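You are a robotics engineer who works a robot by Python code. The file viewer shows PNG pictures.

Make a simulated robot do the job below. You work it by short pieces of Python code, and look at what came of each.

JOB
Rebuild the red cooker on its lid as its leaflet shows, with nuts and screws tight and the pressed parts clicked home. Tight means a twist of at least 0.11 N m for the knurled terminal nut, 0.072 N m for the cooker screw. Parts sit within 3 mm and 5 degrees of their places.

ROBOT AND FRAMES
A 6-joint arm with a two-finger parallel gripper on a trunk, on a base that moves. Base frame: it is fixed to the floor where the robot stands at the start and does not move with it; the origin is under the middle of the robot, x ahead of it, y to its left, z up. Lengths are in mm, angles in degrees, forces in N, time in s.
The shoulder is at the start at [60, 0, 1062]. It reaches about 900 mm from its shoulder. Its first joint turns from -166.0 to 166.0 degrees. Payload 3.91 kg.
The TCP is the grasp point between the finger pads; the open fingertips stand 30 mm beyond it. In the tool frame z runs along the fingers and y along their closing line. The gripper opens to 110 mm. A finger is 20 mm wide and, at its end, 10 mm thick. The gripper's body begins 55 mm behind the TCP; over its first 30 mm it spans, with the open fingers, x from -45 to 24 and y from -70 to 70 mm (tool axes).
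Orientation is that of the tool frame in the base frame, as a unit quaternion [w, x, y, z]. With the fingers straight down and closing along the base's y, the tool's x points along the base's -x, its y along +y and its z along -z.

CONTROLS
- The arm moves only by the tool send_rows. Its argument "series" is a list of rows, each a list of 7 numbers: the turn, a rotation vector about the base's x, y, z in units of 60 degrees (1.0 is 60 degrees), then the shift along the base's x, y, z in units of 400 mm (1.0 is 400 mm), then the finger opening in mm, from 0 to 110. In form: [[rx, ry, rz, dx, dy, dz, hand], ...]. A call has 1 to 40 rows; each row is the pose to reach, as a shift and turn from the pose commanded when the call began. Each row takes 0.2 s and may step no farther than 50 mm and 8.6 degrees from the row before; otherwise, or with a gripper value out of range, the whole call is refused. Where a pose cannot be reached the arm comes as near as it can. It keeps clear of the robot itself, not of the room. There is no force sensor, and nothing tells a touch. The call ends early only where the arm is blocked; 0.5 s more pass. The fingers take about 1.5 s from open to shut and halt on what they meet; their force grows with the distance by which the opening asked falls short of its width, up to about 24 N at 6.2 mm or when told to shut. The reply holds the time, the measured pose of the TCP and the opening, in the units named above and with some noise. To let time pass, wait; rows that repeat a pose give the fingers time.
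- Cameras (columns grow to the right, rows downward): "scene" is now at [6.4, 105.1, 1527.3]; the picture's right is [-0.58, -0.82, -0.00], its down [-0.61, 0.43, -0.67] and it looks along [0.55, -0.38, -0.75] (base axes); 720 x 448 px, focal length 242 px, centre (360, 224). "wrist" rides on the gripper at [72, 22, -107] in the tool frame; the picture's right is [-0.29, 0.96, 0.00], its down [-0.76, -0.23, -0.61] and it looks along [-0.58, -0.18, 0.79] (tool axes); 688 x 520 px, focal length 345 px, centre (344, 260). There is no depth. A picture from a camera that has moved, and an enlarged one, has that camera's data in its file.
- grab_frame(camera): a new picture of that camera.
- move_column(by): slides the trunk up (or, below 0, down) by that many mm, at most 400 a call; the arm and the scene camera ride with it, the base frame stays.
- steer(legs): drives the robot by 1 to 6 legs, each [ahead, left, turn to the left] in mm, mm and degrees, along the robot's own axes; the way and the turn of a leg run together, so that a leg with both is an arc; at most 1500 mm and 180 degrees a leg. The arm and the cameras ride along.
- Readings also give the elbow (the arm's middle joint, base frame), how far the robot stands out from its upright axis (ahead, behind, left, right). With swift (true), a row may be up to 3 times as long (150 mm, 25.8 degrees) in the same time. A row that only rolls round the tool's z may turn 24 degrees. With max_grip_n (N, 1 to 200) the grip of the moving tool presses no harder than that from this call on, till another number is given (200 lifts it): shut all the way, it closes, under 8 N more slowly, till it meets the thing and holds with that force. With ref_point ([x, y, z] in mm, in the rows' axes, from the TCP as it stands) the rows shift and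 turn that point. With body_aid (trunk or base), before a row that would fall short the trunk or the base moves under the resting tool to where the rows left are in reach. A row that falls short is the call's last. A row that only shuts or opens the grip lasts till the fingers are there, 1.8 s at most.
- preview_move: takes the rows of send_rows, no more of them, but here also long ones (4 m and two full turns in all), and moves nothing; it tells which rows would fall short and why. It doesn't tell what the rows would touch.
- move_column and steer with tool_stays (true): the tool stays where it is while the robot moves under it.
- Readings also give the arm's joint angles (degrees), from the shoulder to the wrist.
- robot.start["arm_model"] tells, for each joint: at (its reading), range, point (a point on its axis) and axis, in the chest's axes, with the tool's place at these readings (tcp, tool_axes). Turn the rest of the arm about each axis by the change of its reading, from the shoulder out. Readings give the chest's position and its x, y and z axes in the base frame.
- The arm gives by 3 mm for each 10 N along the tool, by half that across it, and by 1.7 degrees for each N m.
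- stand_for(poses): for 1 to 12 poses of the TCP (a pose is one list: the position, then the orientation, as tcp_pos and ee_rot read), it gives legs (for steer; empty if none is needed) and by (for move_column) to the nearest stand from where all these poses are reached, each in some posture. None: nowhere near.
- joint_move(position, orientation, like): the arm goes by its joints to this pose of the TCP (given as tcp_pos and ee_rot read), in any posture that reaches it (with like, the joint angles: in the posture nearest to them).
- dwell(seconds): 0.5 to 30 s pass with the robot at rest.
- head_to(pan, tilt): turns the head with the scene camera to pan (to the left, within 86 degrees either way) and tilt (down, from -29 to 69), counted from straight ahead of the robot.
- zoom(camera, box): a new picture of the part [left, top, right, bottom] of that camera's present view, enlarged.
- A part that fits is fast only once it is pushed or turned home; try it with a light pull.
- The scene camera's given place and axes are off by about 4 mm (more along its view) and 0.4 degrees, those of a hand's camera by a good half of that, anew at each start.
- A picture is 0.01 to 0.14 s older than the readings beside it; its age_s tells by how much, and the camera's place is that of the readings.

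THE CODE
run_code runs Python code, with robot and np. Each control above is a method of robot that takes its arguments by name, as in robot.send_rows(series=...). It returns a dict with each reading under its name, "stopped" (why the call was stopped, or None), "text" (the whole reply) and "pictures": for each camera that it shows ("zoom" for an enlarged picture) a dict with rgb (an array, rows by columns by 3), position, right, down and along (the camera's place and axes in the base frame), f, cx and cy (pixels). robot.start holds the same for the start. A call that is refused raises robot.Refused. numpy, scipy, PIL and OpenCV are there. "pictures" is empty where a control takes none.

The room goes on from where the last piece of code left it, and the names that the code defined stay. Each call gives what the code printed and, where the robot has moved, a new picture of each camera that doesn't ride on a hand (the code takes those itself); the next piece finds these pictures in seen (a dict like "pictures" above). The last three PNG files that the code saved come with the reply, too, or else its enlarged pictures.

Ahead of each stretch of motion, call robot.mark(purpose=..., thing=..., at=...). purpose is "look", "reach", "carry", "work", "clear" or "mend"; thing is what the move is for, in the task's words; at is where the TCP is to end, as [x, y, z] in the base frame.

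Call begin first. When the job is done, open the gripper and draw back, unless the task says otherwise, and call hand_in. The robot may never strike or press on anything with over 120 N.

Request:
begin()

```text
The code runs in /workdir/runs/start0.
time: 0.0
tcp_pos: [-26.9, -396.3, 1126.9]
ee_rot: [0.0, 0.0, 1.0, 0.0]
gripper_width: 110.3
joint angles: [102.3, 17.4, 0.0, 82.3, 0.0, 80.3, -102.2]
elbow: [45.4, -79.6, 1416.8]
trunk travel left (down, up): [-502.0, 88.0]
robot x, y, heading: [-1.3, -0.7, -0.0]
stands out: [296.0, 296.0, 296.0, 468.0]
chest position: [-0.4, -0.3, 1063.0]
chest axes: [[1.0, 0.0, 0.0005], [0.0, 1.0, 0.0003], [-0.0005, -0.0003, 1.0]]
head pan, tilt: [-35.1, 48.2]
at 0 s; pictures: scene
```

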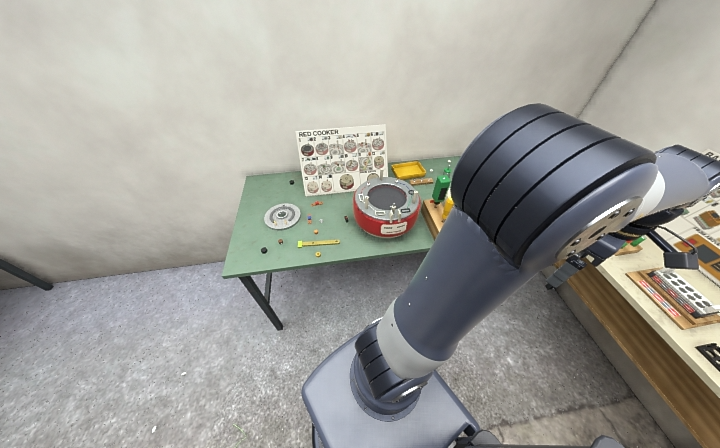

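```python
print(robot.start.keys())
print(robot.start['arm_model'])
print(robot.start['text'])
from PIL import Image
def save(p,name):
    Image.fromarray(p['rgb']).save(name)
z=robot.zoom(camera='scene',box=[285,115,405,205])
p=z['pictures']['zoom']; print({k:v for k,v in p.items() if k!='rgb'},p['rgb'].shape)
save(p,'a.png')
z=robot.zoom(camera='scene',box=[240,170,360,270])
save(z['pictures']['zoom'],'b.png')
z=robot.zoom(camera='scene',box=[340,150,460,250])
save(z['pictures']['zoom'],'c.png')
```

```text
dict_keys(['stopped', 'text', 'time', 'tcp_pos', 'ee_rot', 'gripper_width', 'joint angles', 'elbow', 'trunk travel left (down, up)', 'robot x, y, heading', 'stands out', 'chest position', 'chest axes', 'head pan, tilt', 'pictures', 'arm_model'])
{'at': [102.3, 17.42, 0.0, 82.25, -0.03, 80.3, -102.23], 'range': [[-164.0, 164.0], [-84.0, 118.0], [0.0, 0.0], [2.0, 152.0], [-164.0, 164.0], [-115.0, 115.0], [-172.0, 172.0]], 'point': [[60.4, 0.3, -165.5], [60.5, 0.4, 0.1], [53.6, -31.6, 104.3], [43.5, -78.0, 356.4], [22.0, -176.7, 308.8], [-26.0, -396.8, 270.5], [-26.1, -396.8, 200.5]], 'axis': [[-0.0005, -0.0003, -1.0], [0.977, -0.2131, -0.0004], [0.0, 0.0, 0.0], [0.977, -0.2131, -0.0004], [-0.2101, -0.9632, -0.1677], [0.9771, -0.213, -0.0008], [-0.001, -0.0006, -1.0]], 'slides': [False, False, False, False, False, False, False], 'tcp': [-26.2, -396.9, 65.5], 'tool_axes': [[-1.0, 0.0012, 0.001], [0.0012, 1.0, -0.0006], [-0.001, -0.0006, -1.0]]}
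time: 0.0
tcp_pos: [-26.9, -396.3, 1126.9]
ee_rot: [0.0, 0.0, 1.0, 0.0]
gripper_width: 110.3
joint angles: [102.3, 17.4, 0.0, 82.3, 0.0, 80.3, -102.2]
elbow: [45.4, -79.6, 1416.8]
trunk travel left (down, up): [-502.0, 88.0]
robot x, y, heading: [-1.3, -0.7, -0.0]
stands out: [296.0, 296.0, 296.0, 468.0]
chest position: [-0.4, -0.3, 1063.0]
chest axes: [[1.0, 0.0, 0.0005], [0.0, 1.0, 0.0003], [-0.0005, -0.0003, 1.0]]
head pan, tilt: [-35.1, 48.2]
{'position': array([   6.4,  105.1, 1527.3]), 'right': array([-5.751e-01, -8.181e-01, -5.000e-04]), 'down': array([-0.6094,  0.4288, -0.6669]), 'along': array([ 0.5458, -0.3832, -0.7452]), 'f': 1201.9, 'cx': 434.7, 'cy': 542.6, 'age_s': 0.039} (448, 720, 3)
at 0 s; pictures: a.png, b.png, c.png
```

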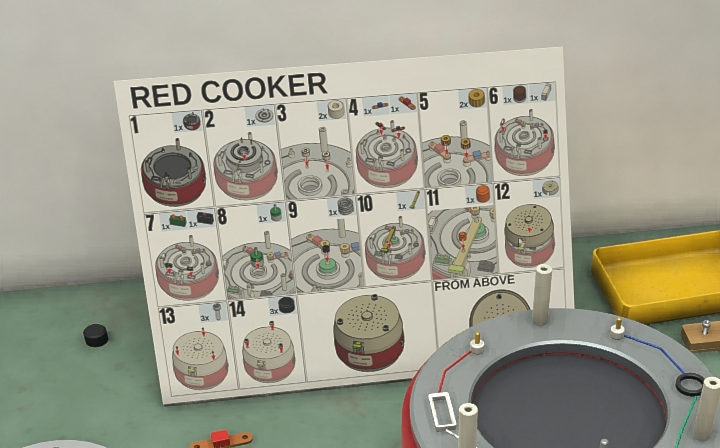

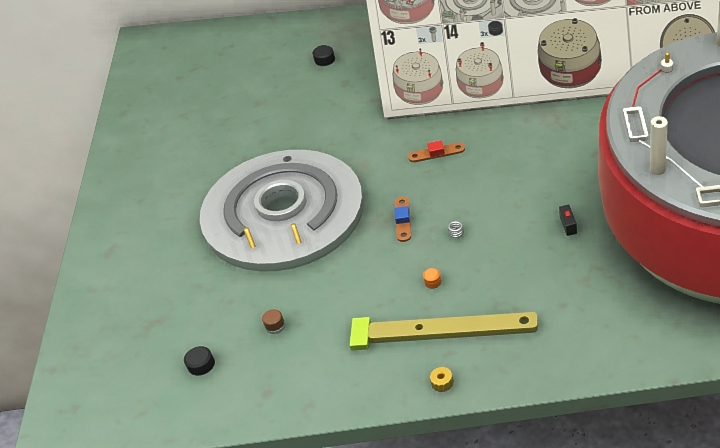

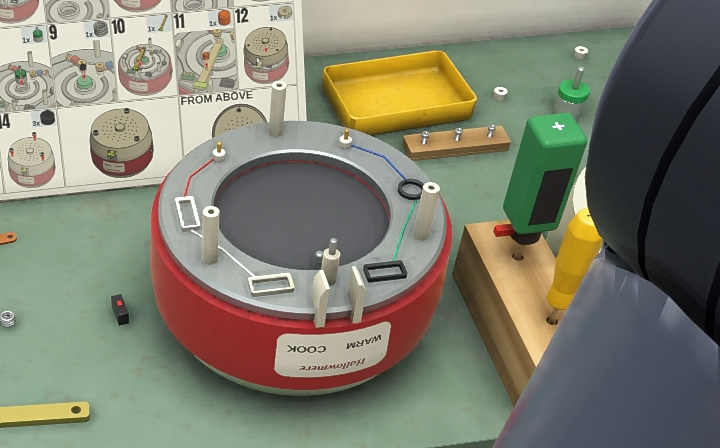

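```python
import cv2
def zoom(box,name=None,cam='scene',up=1):
    z=robot.zoom(camera=cam,box=list(box))
    p=z['pictures']['zoom']
    if name:
        im=Image.fromarray(p['rgb'])
        if up!=1: im=im.resize((int(im.width*up),int(im.height*up)),Image.LANCZOS)
        im.save(name)
    return p
zoom([297,128,347,168],'a.png',up=1.6)
zoom([340,124,390,164],'b.png',up=1.6)
zoom([520,160,720,400],'c.png',up=1.6)
```

```text
at 0 s; pictures: a.png, b.png, c.png
```

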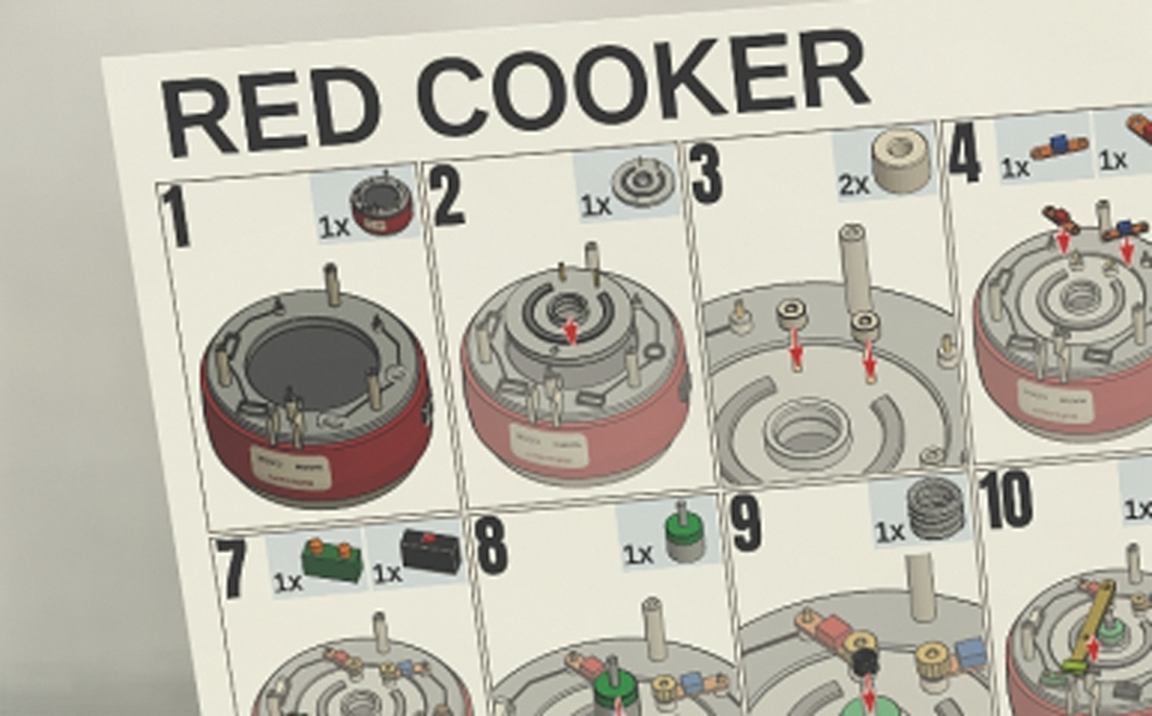

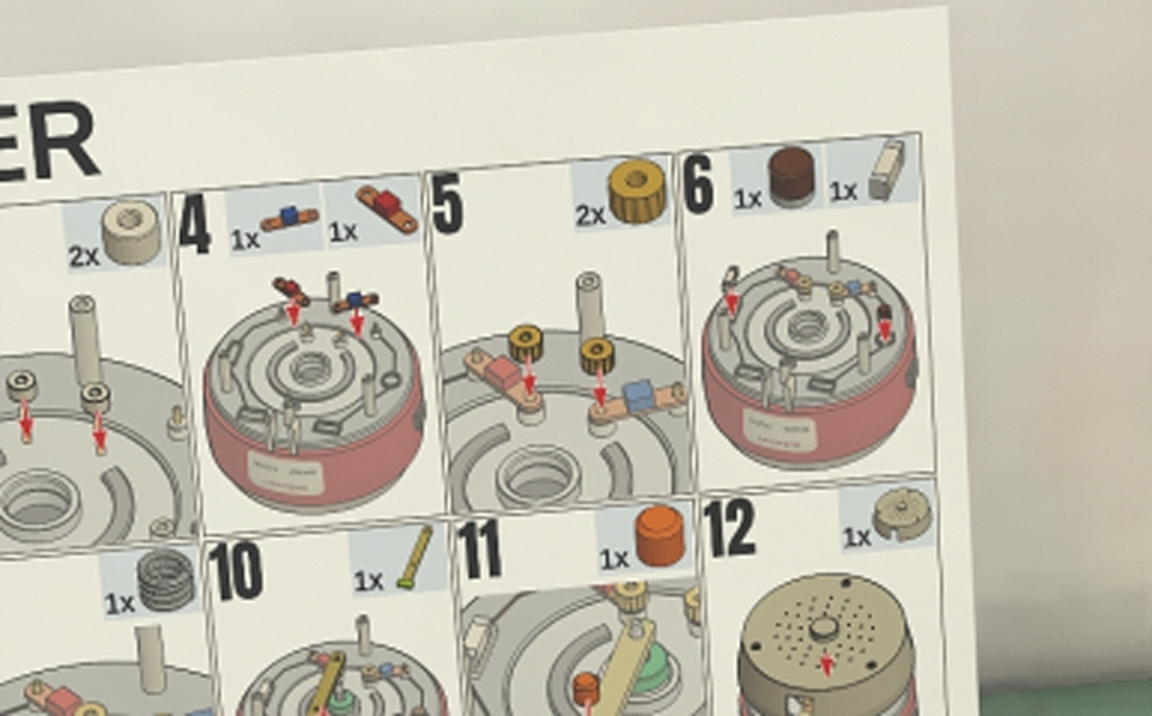

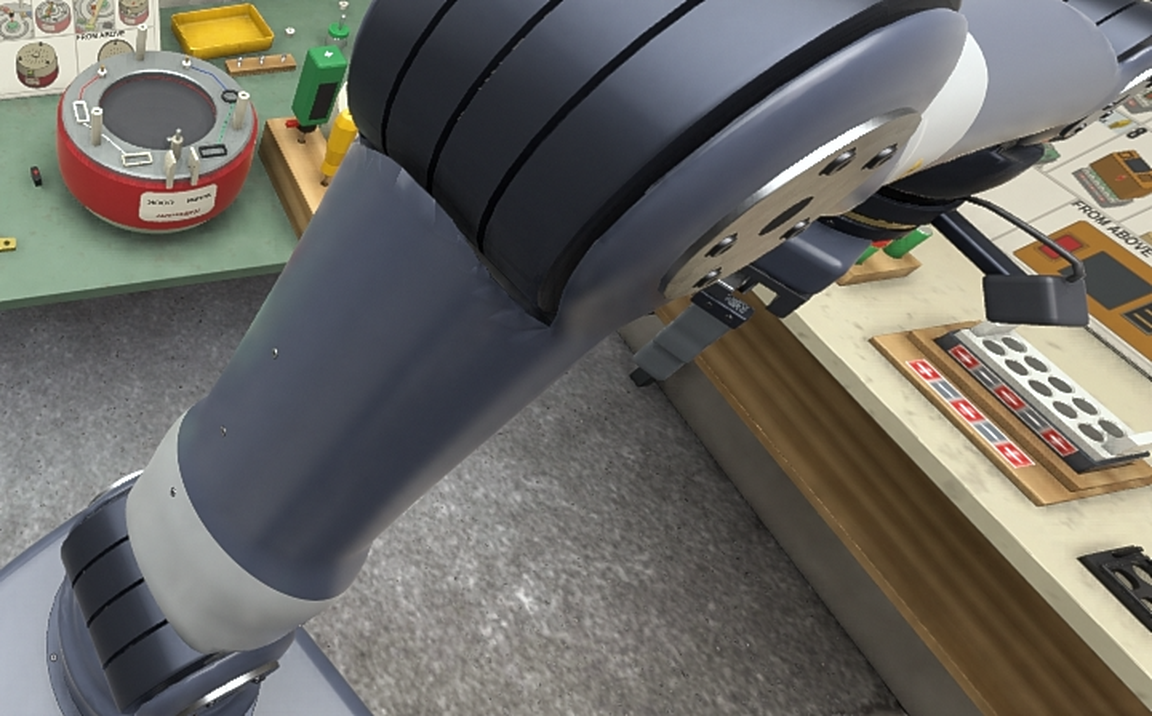

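```python
zoom([300,155,350,195],'a.png',up=1.6)
zoom([340,150,390,190],'b.png',up=1.6)
g=robot.grab_frame(camera='wrist'); print(g.keys()); save(g['pictures']['wrist'],'c.png')
print({k:v for k,v in g['pictures']['wrist'].items() if k!='rgb'})
```

```text
dict_keys(['stopped', 'text', 'taken', 'pictures'])
{'position': array([-101.5, -375.6, 1235.7]), 'right': array([2.905e-01, 9.569e-01, 7.000e-04]), 'down': array([ 0.7595, -0.2309,  0.6081]), 'along': array([ 0.5821, -0.1761, -0.7938]), 'f': 344.8, 'cx': 344.0, 'cy': 260.0, 'age_s': 0.024}
at 0 s; pictures: a.png, b.png, c.png
```

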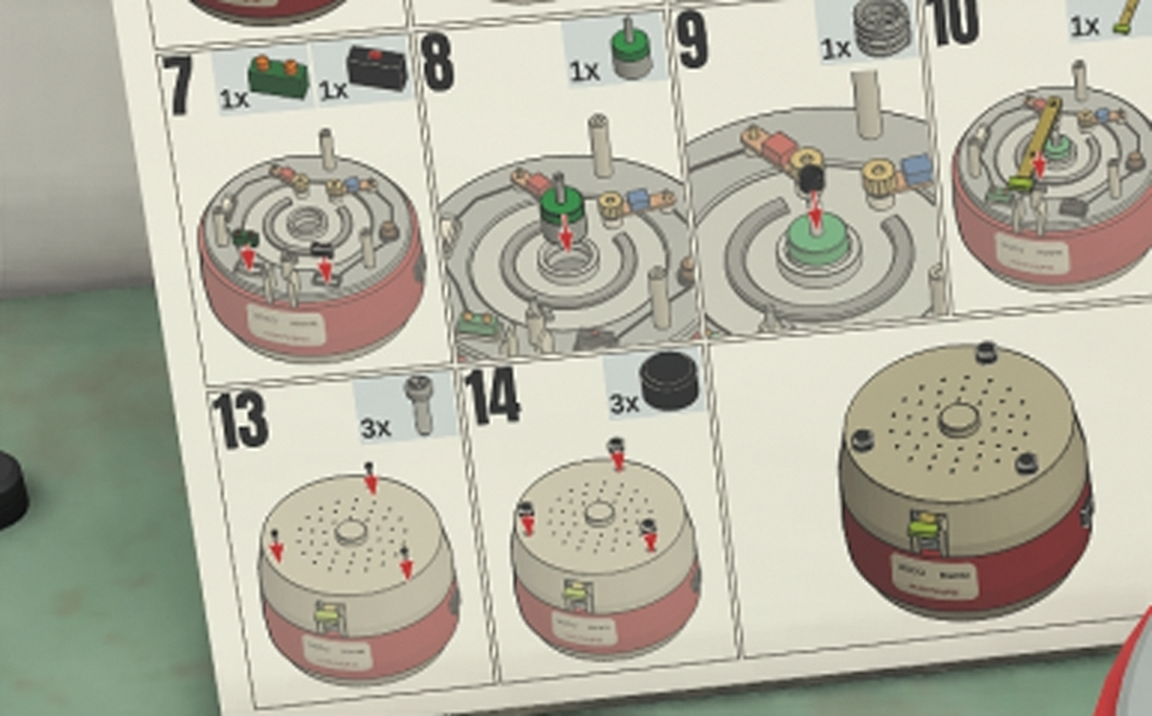

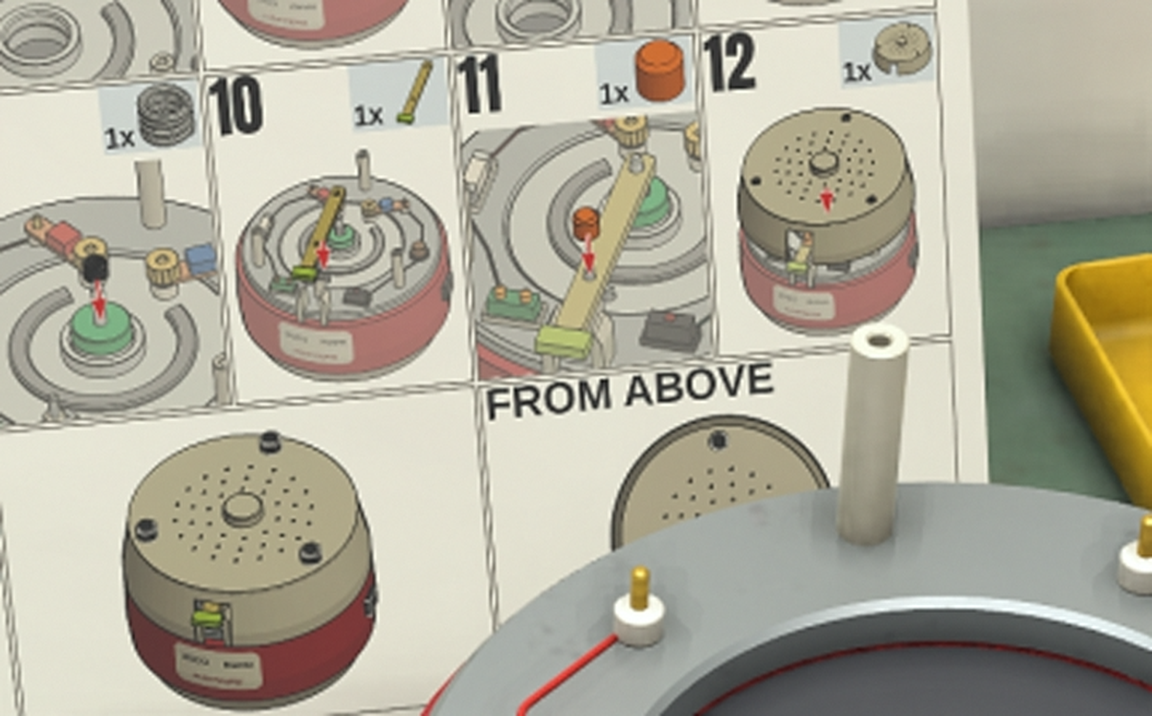

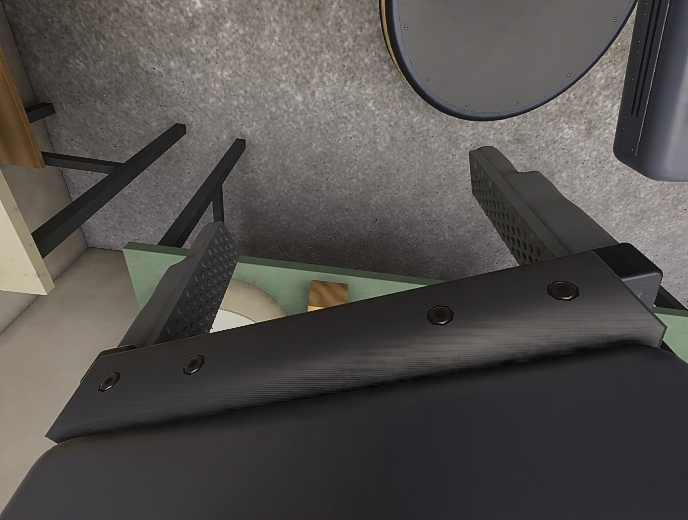

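```python
import datetime,time
np.set_printoptions(precision=2,suppress=True,linewidth=160)
def ray(p,u,v):
    d=np.array(p['along'])+np.array(p['right'])*(u-p['cx'])/p['f']+np.array(p['down'])*(v-p['cy'])/p['f']
    return np.array(p['position'],float),d/np.linalg.norm(d)
def onz(p,u,v,z):
    o,d=ray(p,u,v); return o+d*(z-o[2])/d[2]
def proj(p,X):
    X=np.array(X,float)-np.array(p['position']); 
    a=X@np.array(p['along'])
    return np.stack([p['cx']+p['f']*(X@np.array(p['right']))/a,p['cy']+p['f']*(X@np.array(p['down']))/a],-1)
S0=robot.start['pictures']['scene']; W0=g['pictures']['wrist']
for z in (650,700,750,800,850):
    a=onz(S0,222,274,z);b=onz(S0,430,247,z);c=onz(W0,128,243,z);d=onz(W0,440,280,z); e=onz(W0,686,310,z)
    t=(b-a)/np.linalg.norm(b-a); n=np.array([-t[1],t[0],0])
    print(z,a,b,c,d,[(x-a)@n for x in (c,d,e)])
print('leg foot',onz(S0,281,329,0))
zoom([200,150,480,340],'a.png',up=1.5)
zoom([0,0,344,330],'b.png',cam='wrist',up=1.5)
```

```text
650 [749.84 277.05 650.  ] [ 354.63 -523.43  650.  ] [ 156.22 -918.62  650.  ] [ 444.58 -316.18  650.  ] [np.float64(-2.9595345089684892), np.float64(-11.091642356697884), np.float64(-16.069260401680637)]
700 [707.47 267.25 700.  ] [ 334.79 -487.6   700.  ] [ 134.22 -872.27  700.  ] [ 397.96 -321.26  700.  ] [np.float64(-9.554866835283407), np.float64(-16.99275342232234), np.float64(-21.545442489587572)]
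750 [665.1  257.45 750.  ] [ 314.94 -451.78  750.  ] [ 112.22 -825.91  750.  ] [ 351.35 -326.33  750.  ] [np.float64(-16.150199161598454), np.float64(-22.893864487946697), np.float64(-27.021624577494553)]
800 [622.73 247.65 800.  ] [ 295.09 -415.96  800.  ] [  90.21 -779.55  800.  ] [ 304.73 -331.4   800.  ] [np.float64(-22.745531487913492), np.float64(-28.7949755535711), np.float64(-32.49780666540134)]
850 [580.35 237.85 850.  ] [ 275.25 -380.14  850.  ] [  68.21 -733.2   850.  ] [ 258.11 -336.47  850.  ] [np.float64(-29.34086381422863), np.float64(-34.69608661919561), np.float64(-37.973988753308426)]
leg foot [698.44 209.66   0.  ]
at 0 s; pictures: a.png, b.png
```

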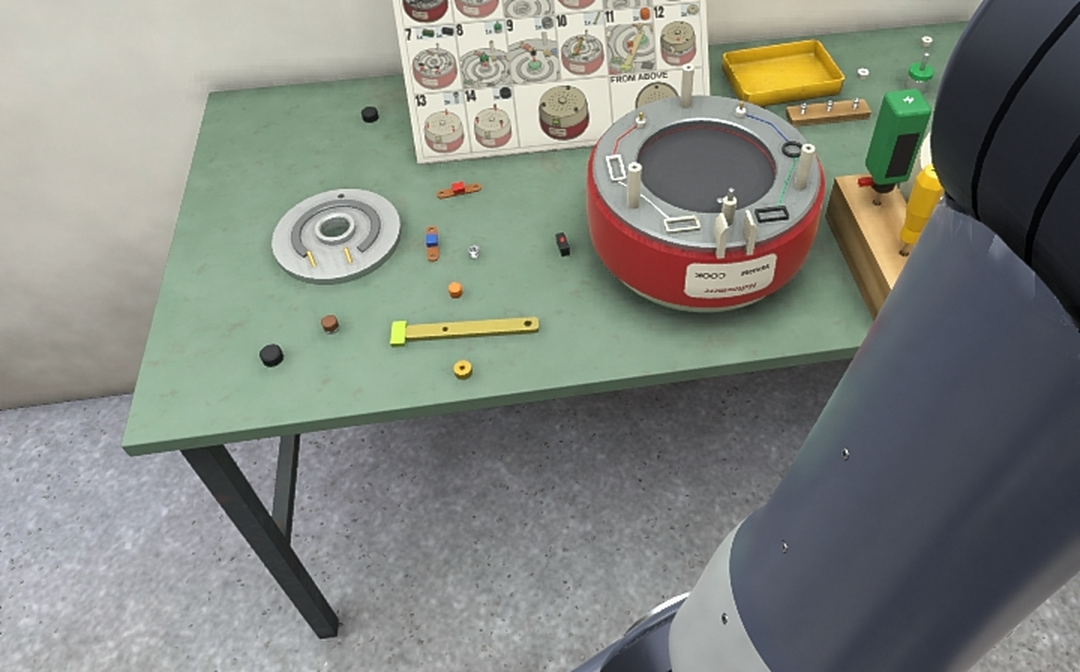

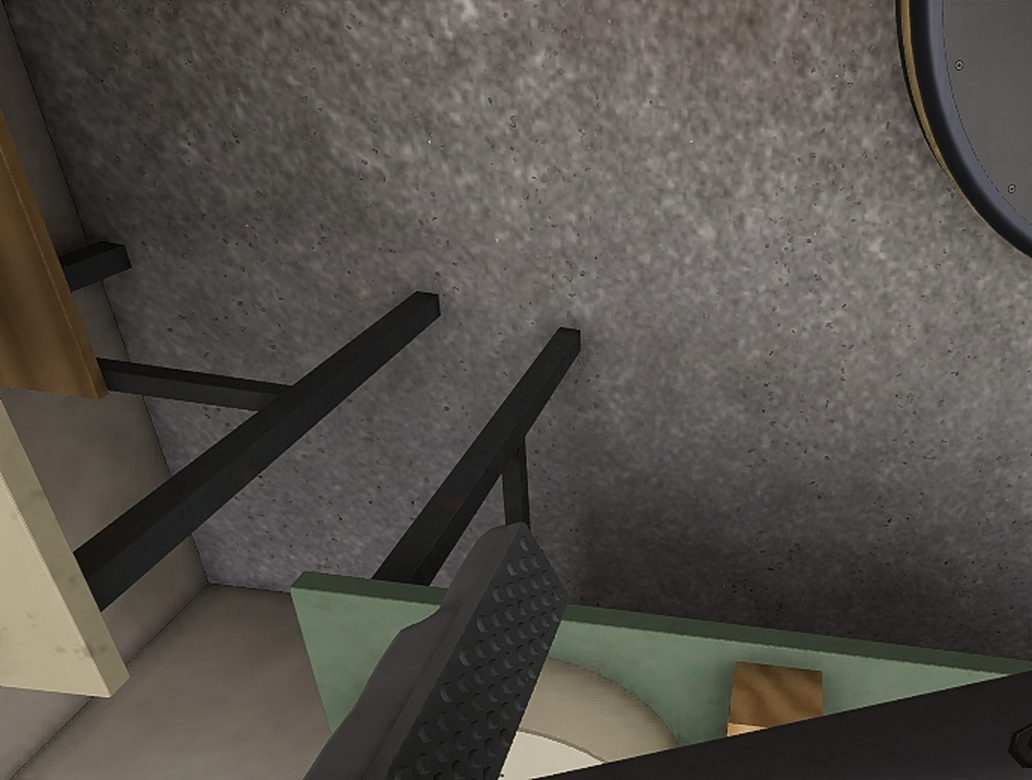

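```python
T0=[]
for v in (110,175,240):
    for u in (220,330,440):
        T0.append(zoom([u,v-5,u+120,v+70]))
hd=np.radians(-27.0); F=np.array([np.cos(hd),np.sin(hd),0]); L=np.array([-np.sin(hd),np.cos(hd),0])
for n,(u,v,z) in dict(cornerL=(222,274,750),backL=(247,176,750),foot1=(292,182,760),foot2=(264,250,760),plate=(282,216,760),nut=(318,253,760),cook=(388,198,880),bead=(424,166,760),bead2=(449,161,760),therm=(448,170,770),screw=(416,180,770),leafL=(305,197,750)).items():
    X=onz(S0,u,v,z); print(n,X,round(X@F),round(X@L))
for z in (800,850,880,900):
    print(z,onz(S0,303,390,z),onz(S0,372,322,z),onz(S0,478,425,z),'w',onz(W0,615,160,z),onz(W0,688,180,z))
print(onz(W0,450,118,200),onz(W0,50,292,900),onz(W0,50,292,850))
print(robot.stand_for(poses=[[560,-430,950,0,0,1,0]])['text'])
zoom([280,300,520,448],'a.png',up=1.5)
zoom([344,0,688,260],'b.png',cam='wrist',up=1.5)
```

```text
cornerL [665.1  257.45 750.  ] 476 531
backL [1194.43   -3.59  750.  ] 1066 539
foot1 [ 998.91 -172.29  760.  ] 968 300
foot2 [672.25  93.99 760.  ] 556 389
plate [804.25 -36.24 760.  ] 733 333
nut [538.86 -71.04 760.  ] 512 181
cook [ 529.97 -398.75  880.  ] 653 -115
bead [ 714.15 -816.69  760.  ] 1007 -403
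bead2 [ 668.18 -964.53  760.  ] 1033 -556
therm [ 606.52 -881.99  770.  ] 941 -511
screw [ 641.89 -685.24  770.  ] 883 -319
leafL [ 869.93 -178.71  750.  ] 856 236
800 [165.13 168.33 800.  ] [199.66 -73.78 800.  ] [-129.16 -133.16  800.  ] w [163.69 -86.69 800.  ] [222.97  12.51 800.  ]
850 [154.22 163.99 850.  ] [186.37 -61.48 850.  ] [-119.84 -116.78  850.  ] w [ 133.25 -119.84  850.  ] [185.74 -32.03 850.  ]
880 [147.67 161.38 880.  ] [178.4 -54.1 880. ] [-114.25 -106.96  880.  ] w [ 114.99 -139.73  880.  ] [163.4  -58.75 880.  ]
900 [143.3  159.64 900.  ] [173.09 -49.18 900.  ] [-110.52 -100.4   900.  ] w [ 102.82 -153.    900.  ] [148.5  -76.57 900.  ]
[ 254.26 -164.13  200.  ] [  82.68 -836.62  900.  ] [ 110.12 -905.28  850.  ]
legs: [[75.0, -75.0, 0.0]]
by: 0.0
at 0 s; pictures: scene, a.png, b.png
```

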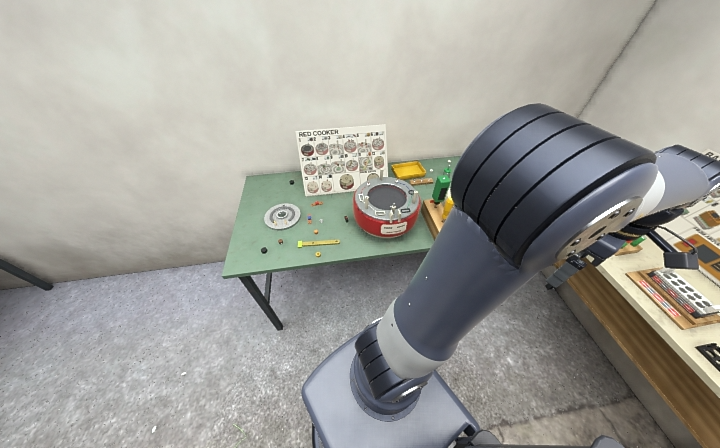

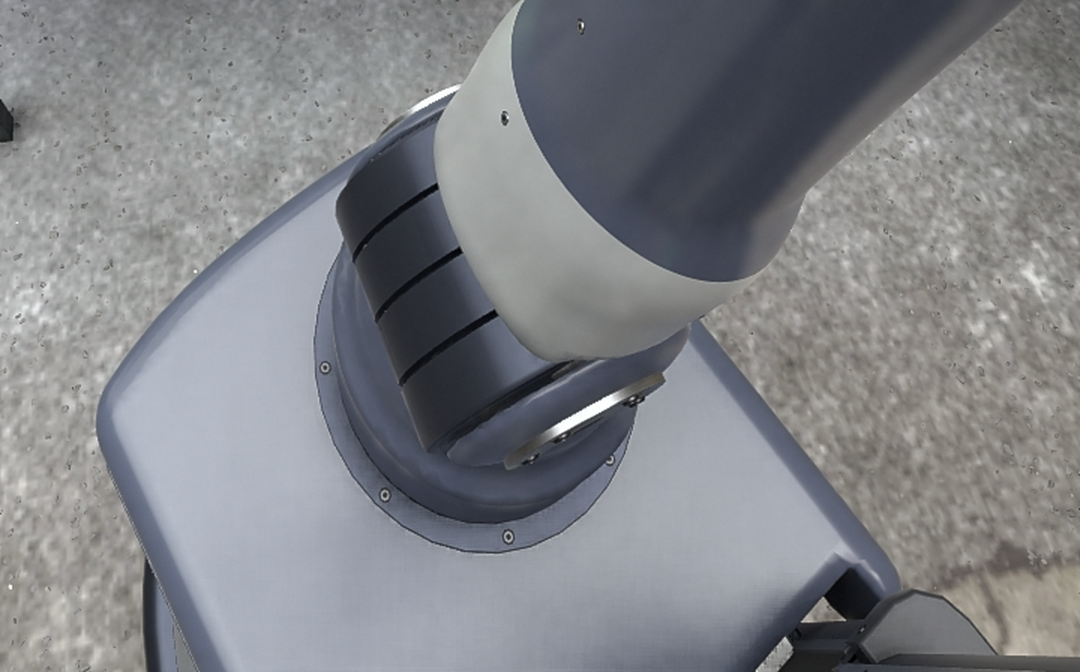

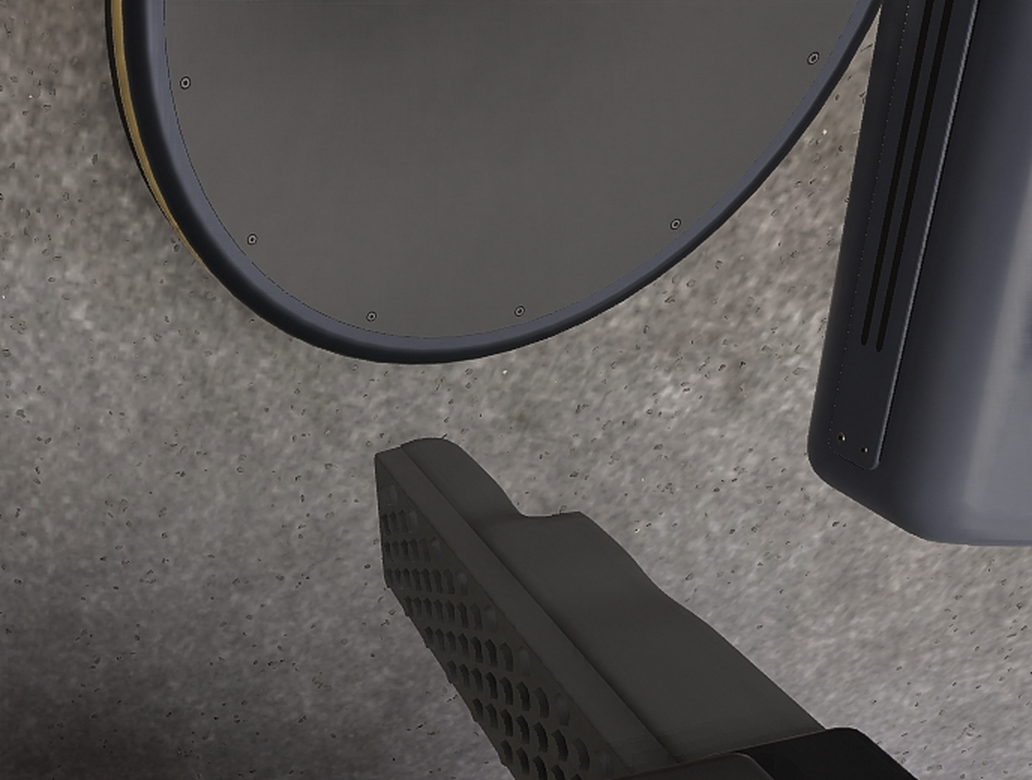

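```python
disp=205*F-115*L
th=np.radians(-27); c,s=np.cos(-th/2),np.sin(-th/2)
al=np.array([c*disp[0]-s*disp[1],s*disp[0]+c*disp[1]])/(np.sin(th/2)/(th/2))
print(al)
robot.mark(purpose='reach',thing='red cooker (drive up to its table)',at=[float(x) for x in (disp+(-27)*F+(-396)*L+np.array([0,0,1127]))])
r=robot.steer(legs=[[float(al[0]),float(al[1]),-27.0]])
print(r['text'])
r=robot.head_to(pan=-8,tilt=54)
print(r['text'])
```

```text
[ 174.1  -161.17]
time: 1.8
tcp_pos: [-77.3, -536.3, 1126.9]
ee_rot: [0.0, 0.232, 0.973, 0.001]
gripper_width: 110.3
joint angles: [102.3, 17.5, 0.0, 82.2, 0.0, 80.4, -102.2]
elbow: [128.6, -285.7, 1418.2]
trunk travel left (down, up): [-502.0, 88.0]
robot x, y, heading: [129.7, -192.7, -27.0]
stands out: [296.0, 296.0, 296.0, 468.0]
chest position: [125.4, -193.8, 1062.4]
chest axes: [[0.8922, -0.4516, 0.001], [0.4516, 0.8922, 0.0001], [-0.0009, 0.0004, 1.0]]
head pan, tilt: [-35.1, 48.2]
time: 3.1
tcp_pos: [-76.8, -537.7, 1127.9]
ee_rot: [0.0, 0.232, 0.973, 0.001]
gripper_width: 110.3
joint angles: [102.3, 17.5, 0.0, 82.2, 0.0, 80.3, -102.2]
elbow: [128.6, -285.7, 1418.2]
trunk travel left (down, up): [-502.0, 88.0]
robot x, y, heading: [129.8, -192.7, -27.0]
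stands out: [296.0, 296.0, 296.0, 468.0]
chest position: [125.9, -194.2, 1062.4]
chest axes: [[0.8925, -0.451, 0.0005], [0.451, 0.8925, 0.0003], [-0.0006, -0.0001, 1.0]]
head pan, tilt: [-8.1, 54.0]
at 3 s; pictures: scene
```

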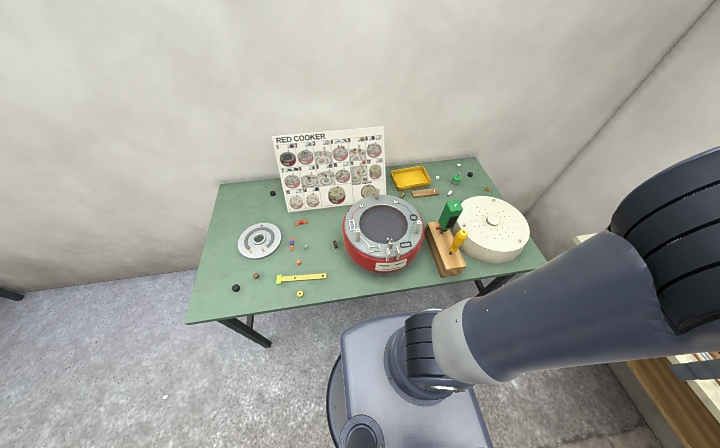

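```python
S1=seen['scene']
print({k:v for k,v in S1.items() if k!='rgb'})
Za=zoom([385,150,505,225],'a.png',up=1.8)
Zb=zoom([325,192,445,282],'b.png',up=1.8)
Zc=zoom([415,190,545,280],'c.png',up=1.8)
```

```text
{'position': array([ 203.6,  -74.5, 1519.2]), 'right': array([-0.57, -0.82, -0.  ]), 'down': array([-0.66,  0.46, -0.59]), 'along': array([ 0.48, -0.34, -0.81]), 'f': 241.5, 'cx': 360.0, 'cy': 224.0, 'age_s': 0.023}
at 3 s; pictures: a.png, b.png, c.png
```

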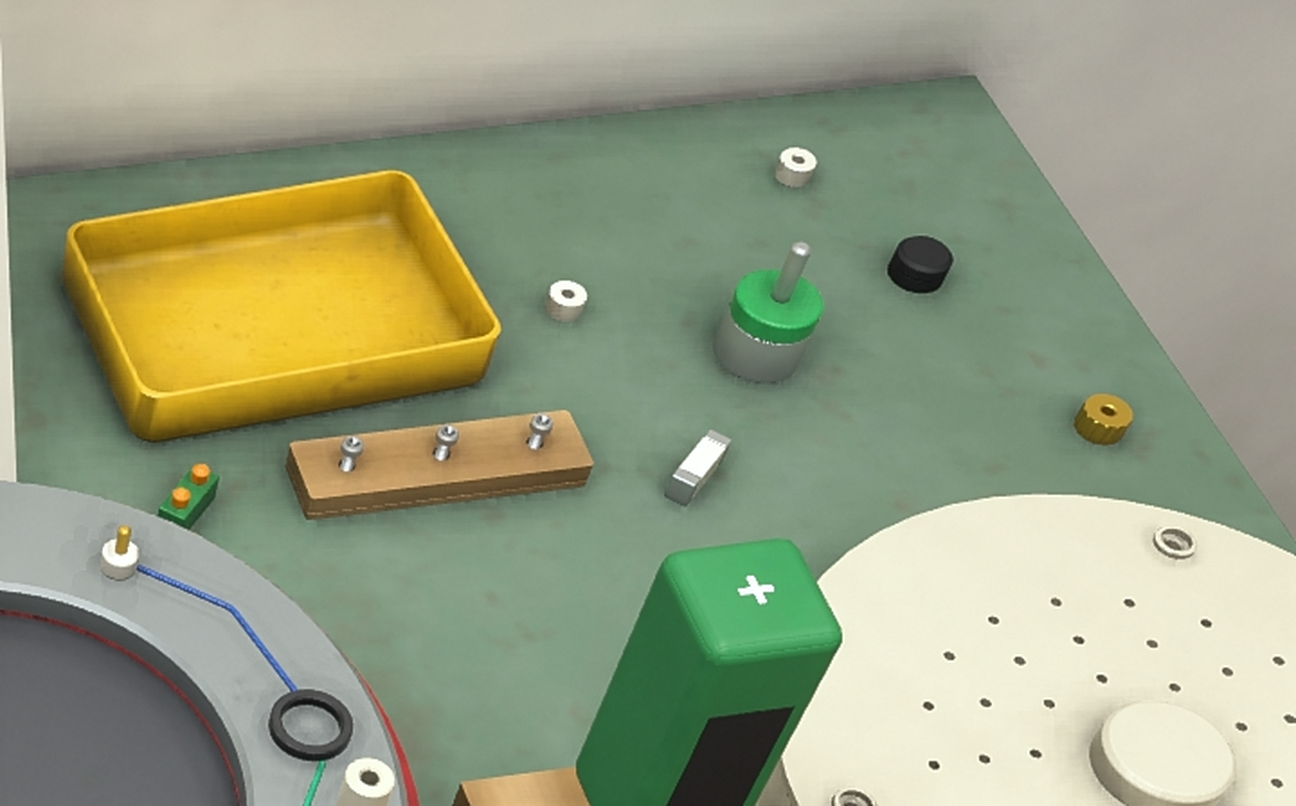

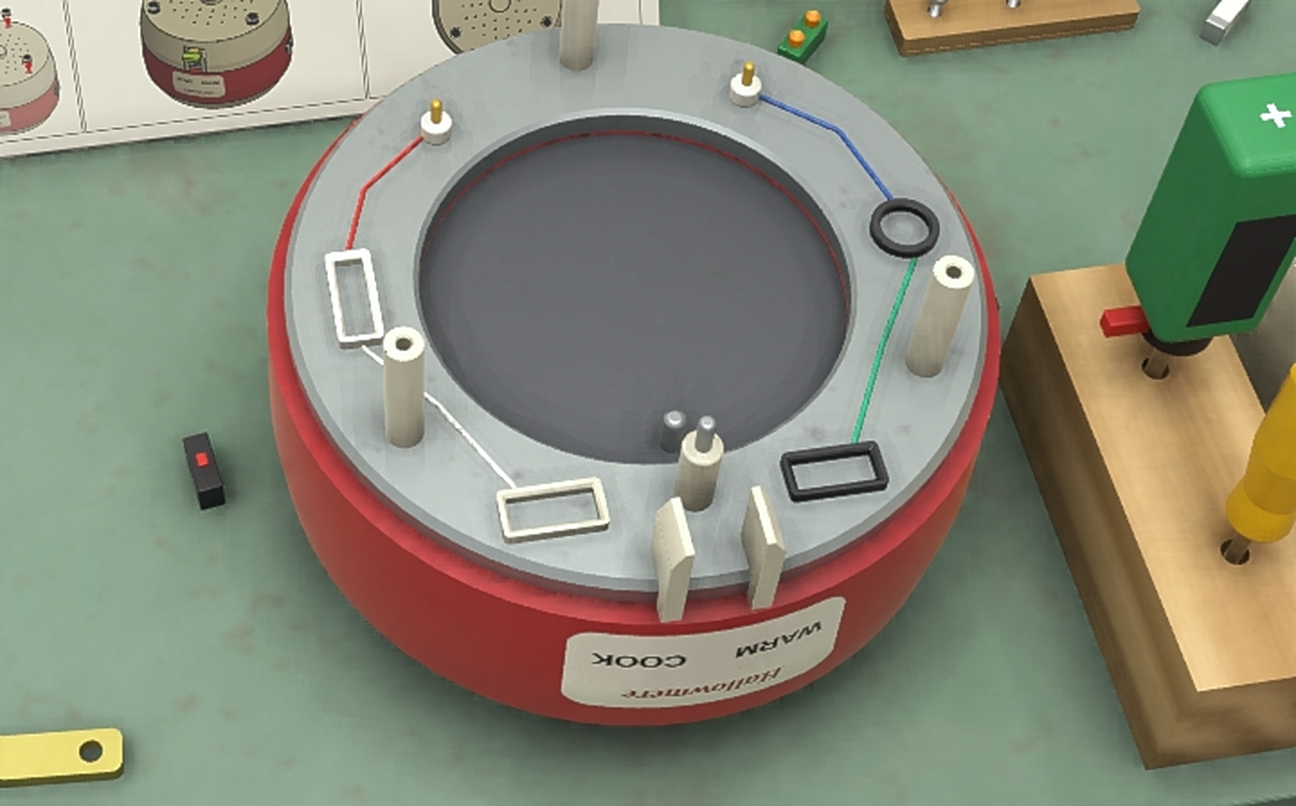

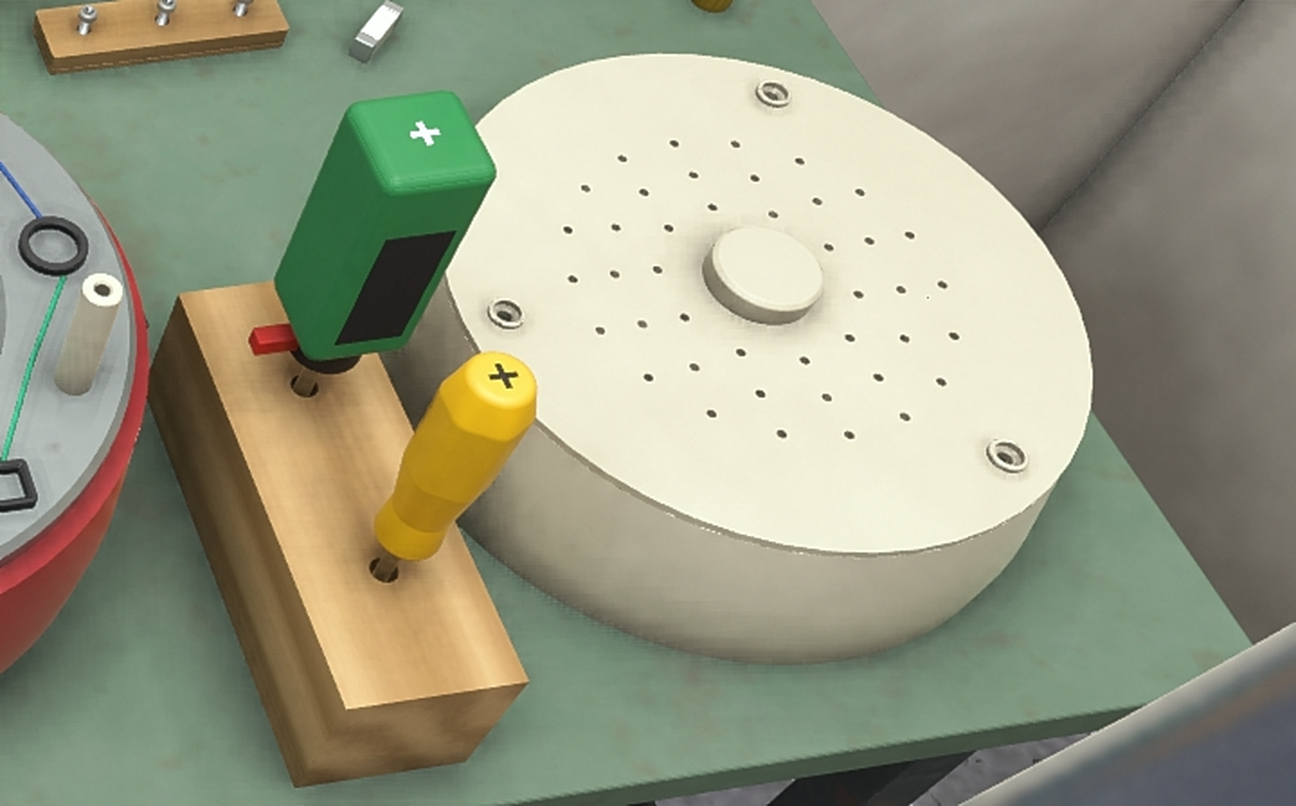

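```python
Zd=zoom([225,205,345,300],'a.png',up=1.8)
Ze=zoom([272,135,332,195],'b.png',up=2)
Zf=zoom([328,128,390,208],'c.png',up=2)
```

```text
at 3 s; pictures: a.png, b.png, c.png
```

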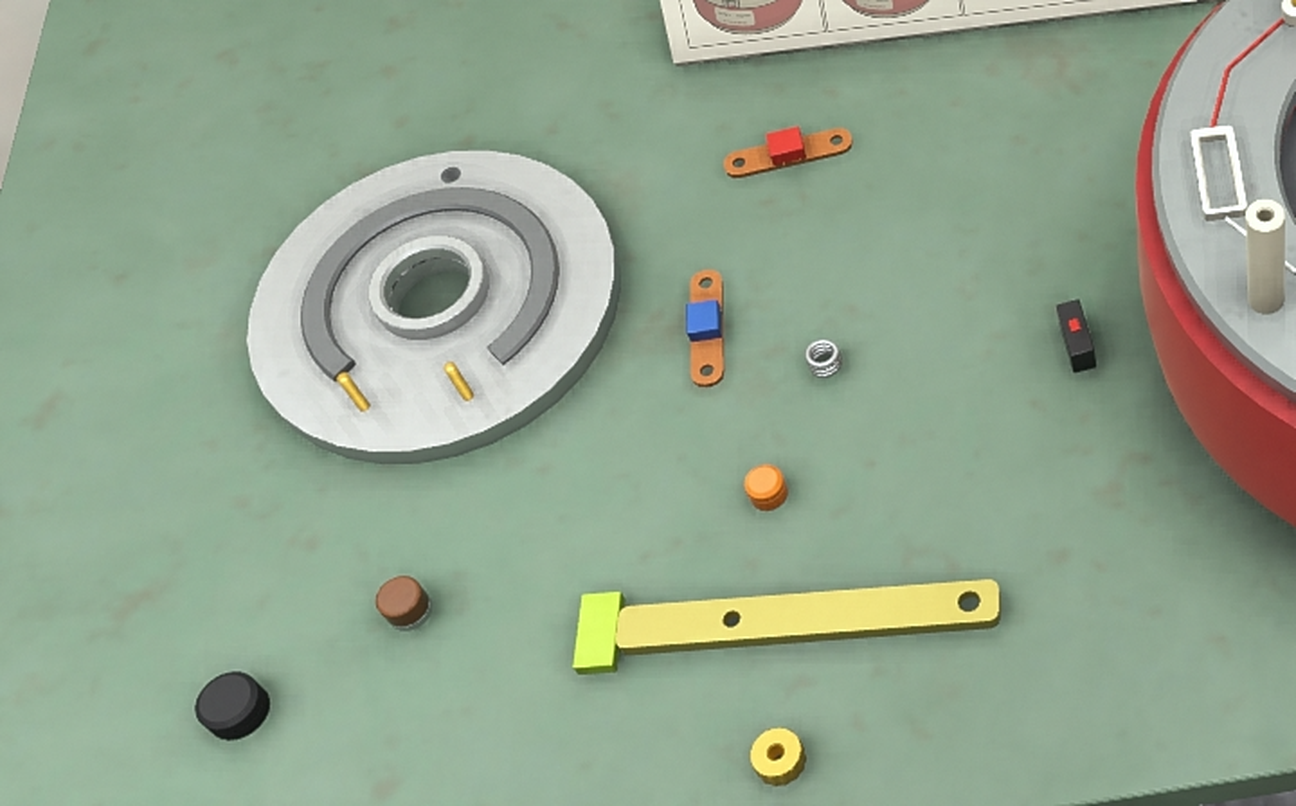

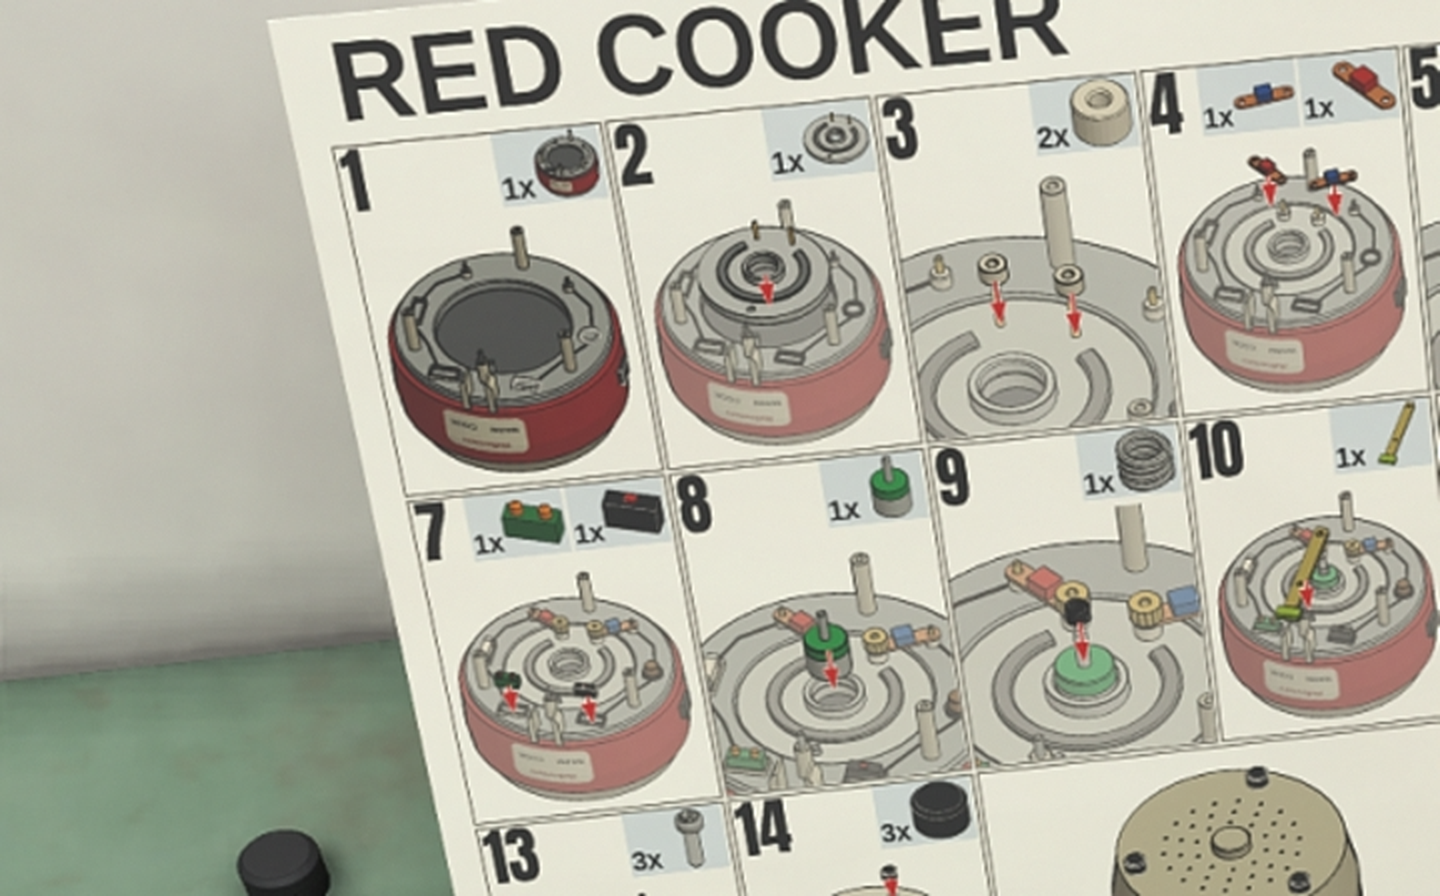

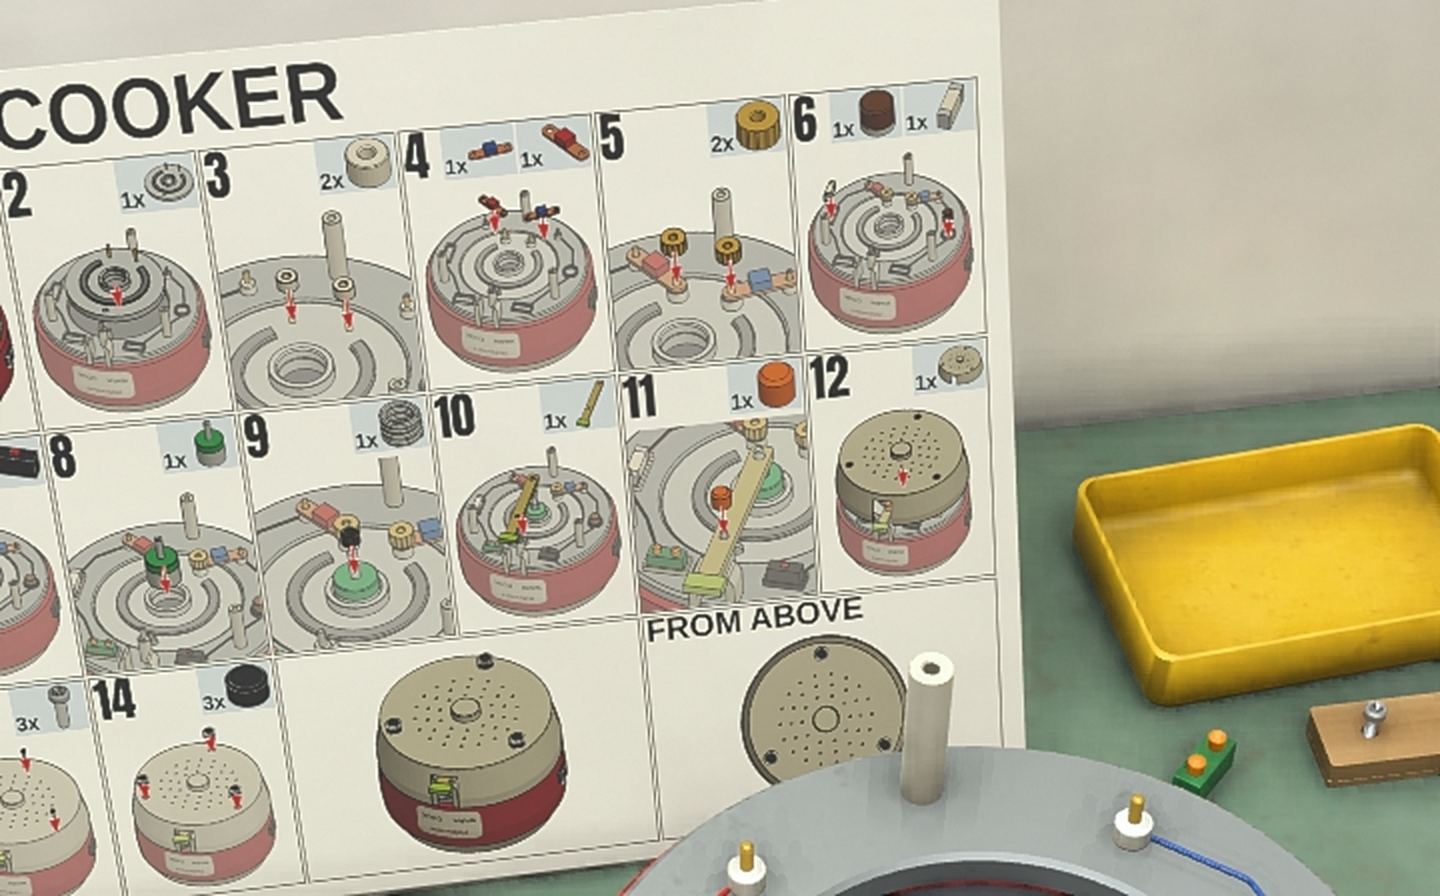

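```python
from scipy.spatial.transform import Rotation as Rot
from scipy.optimize import least_squares
RW=np.array([F,L,[0,0,1.]]).T   # columns: W axes in base frame
def toW(p):
    q=dict(p)
    for k in ('position','right','down','along'): q[k]=RW.T@np.array(p[k],float)
    return q
def tri(obs):
    A=np.zeros((3,3));b=np.zeros(3)
    for p,u,v in obs:
        o,d=ray(p,u,v); M=np.eye(3)-np.outer(d,d); A+=M; b+=M@o
    X=np.linalg.solve(A,b)
    res=[np.linalg.norm(np.cross(X-ray(p,u,v)[0],ray(p,u,v)[1])) for p,u,v in obs]
    return X,np.array(res)
def show(p,name,up=1.8):
    im=Image.fromarray(p['rgb']); im.resize((int(im.width*up),int(im.height*up)),Image.LANCZOS).save(name)
show(T0[3],'a.png');show(T0[4],'b.png');show(T0[6],'c.png')
print(repr(Zb['along']), Zb['along'].tolist())
```

```text
array([ 0.48, -0.34, -0.81]) [0.4819, -0.3361, -0.8092]
at 3 s; pictures: a.png, b.png, c.png
```

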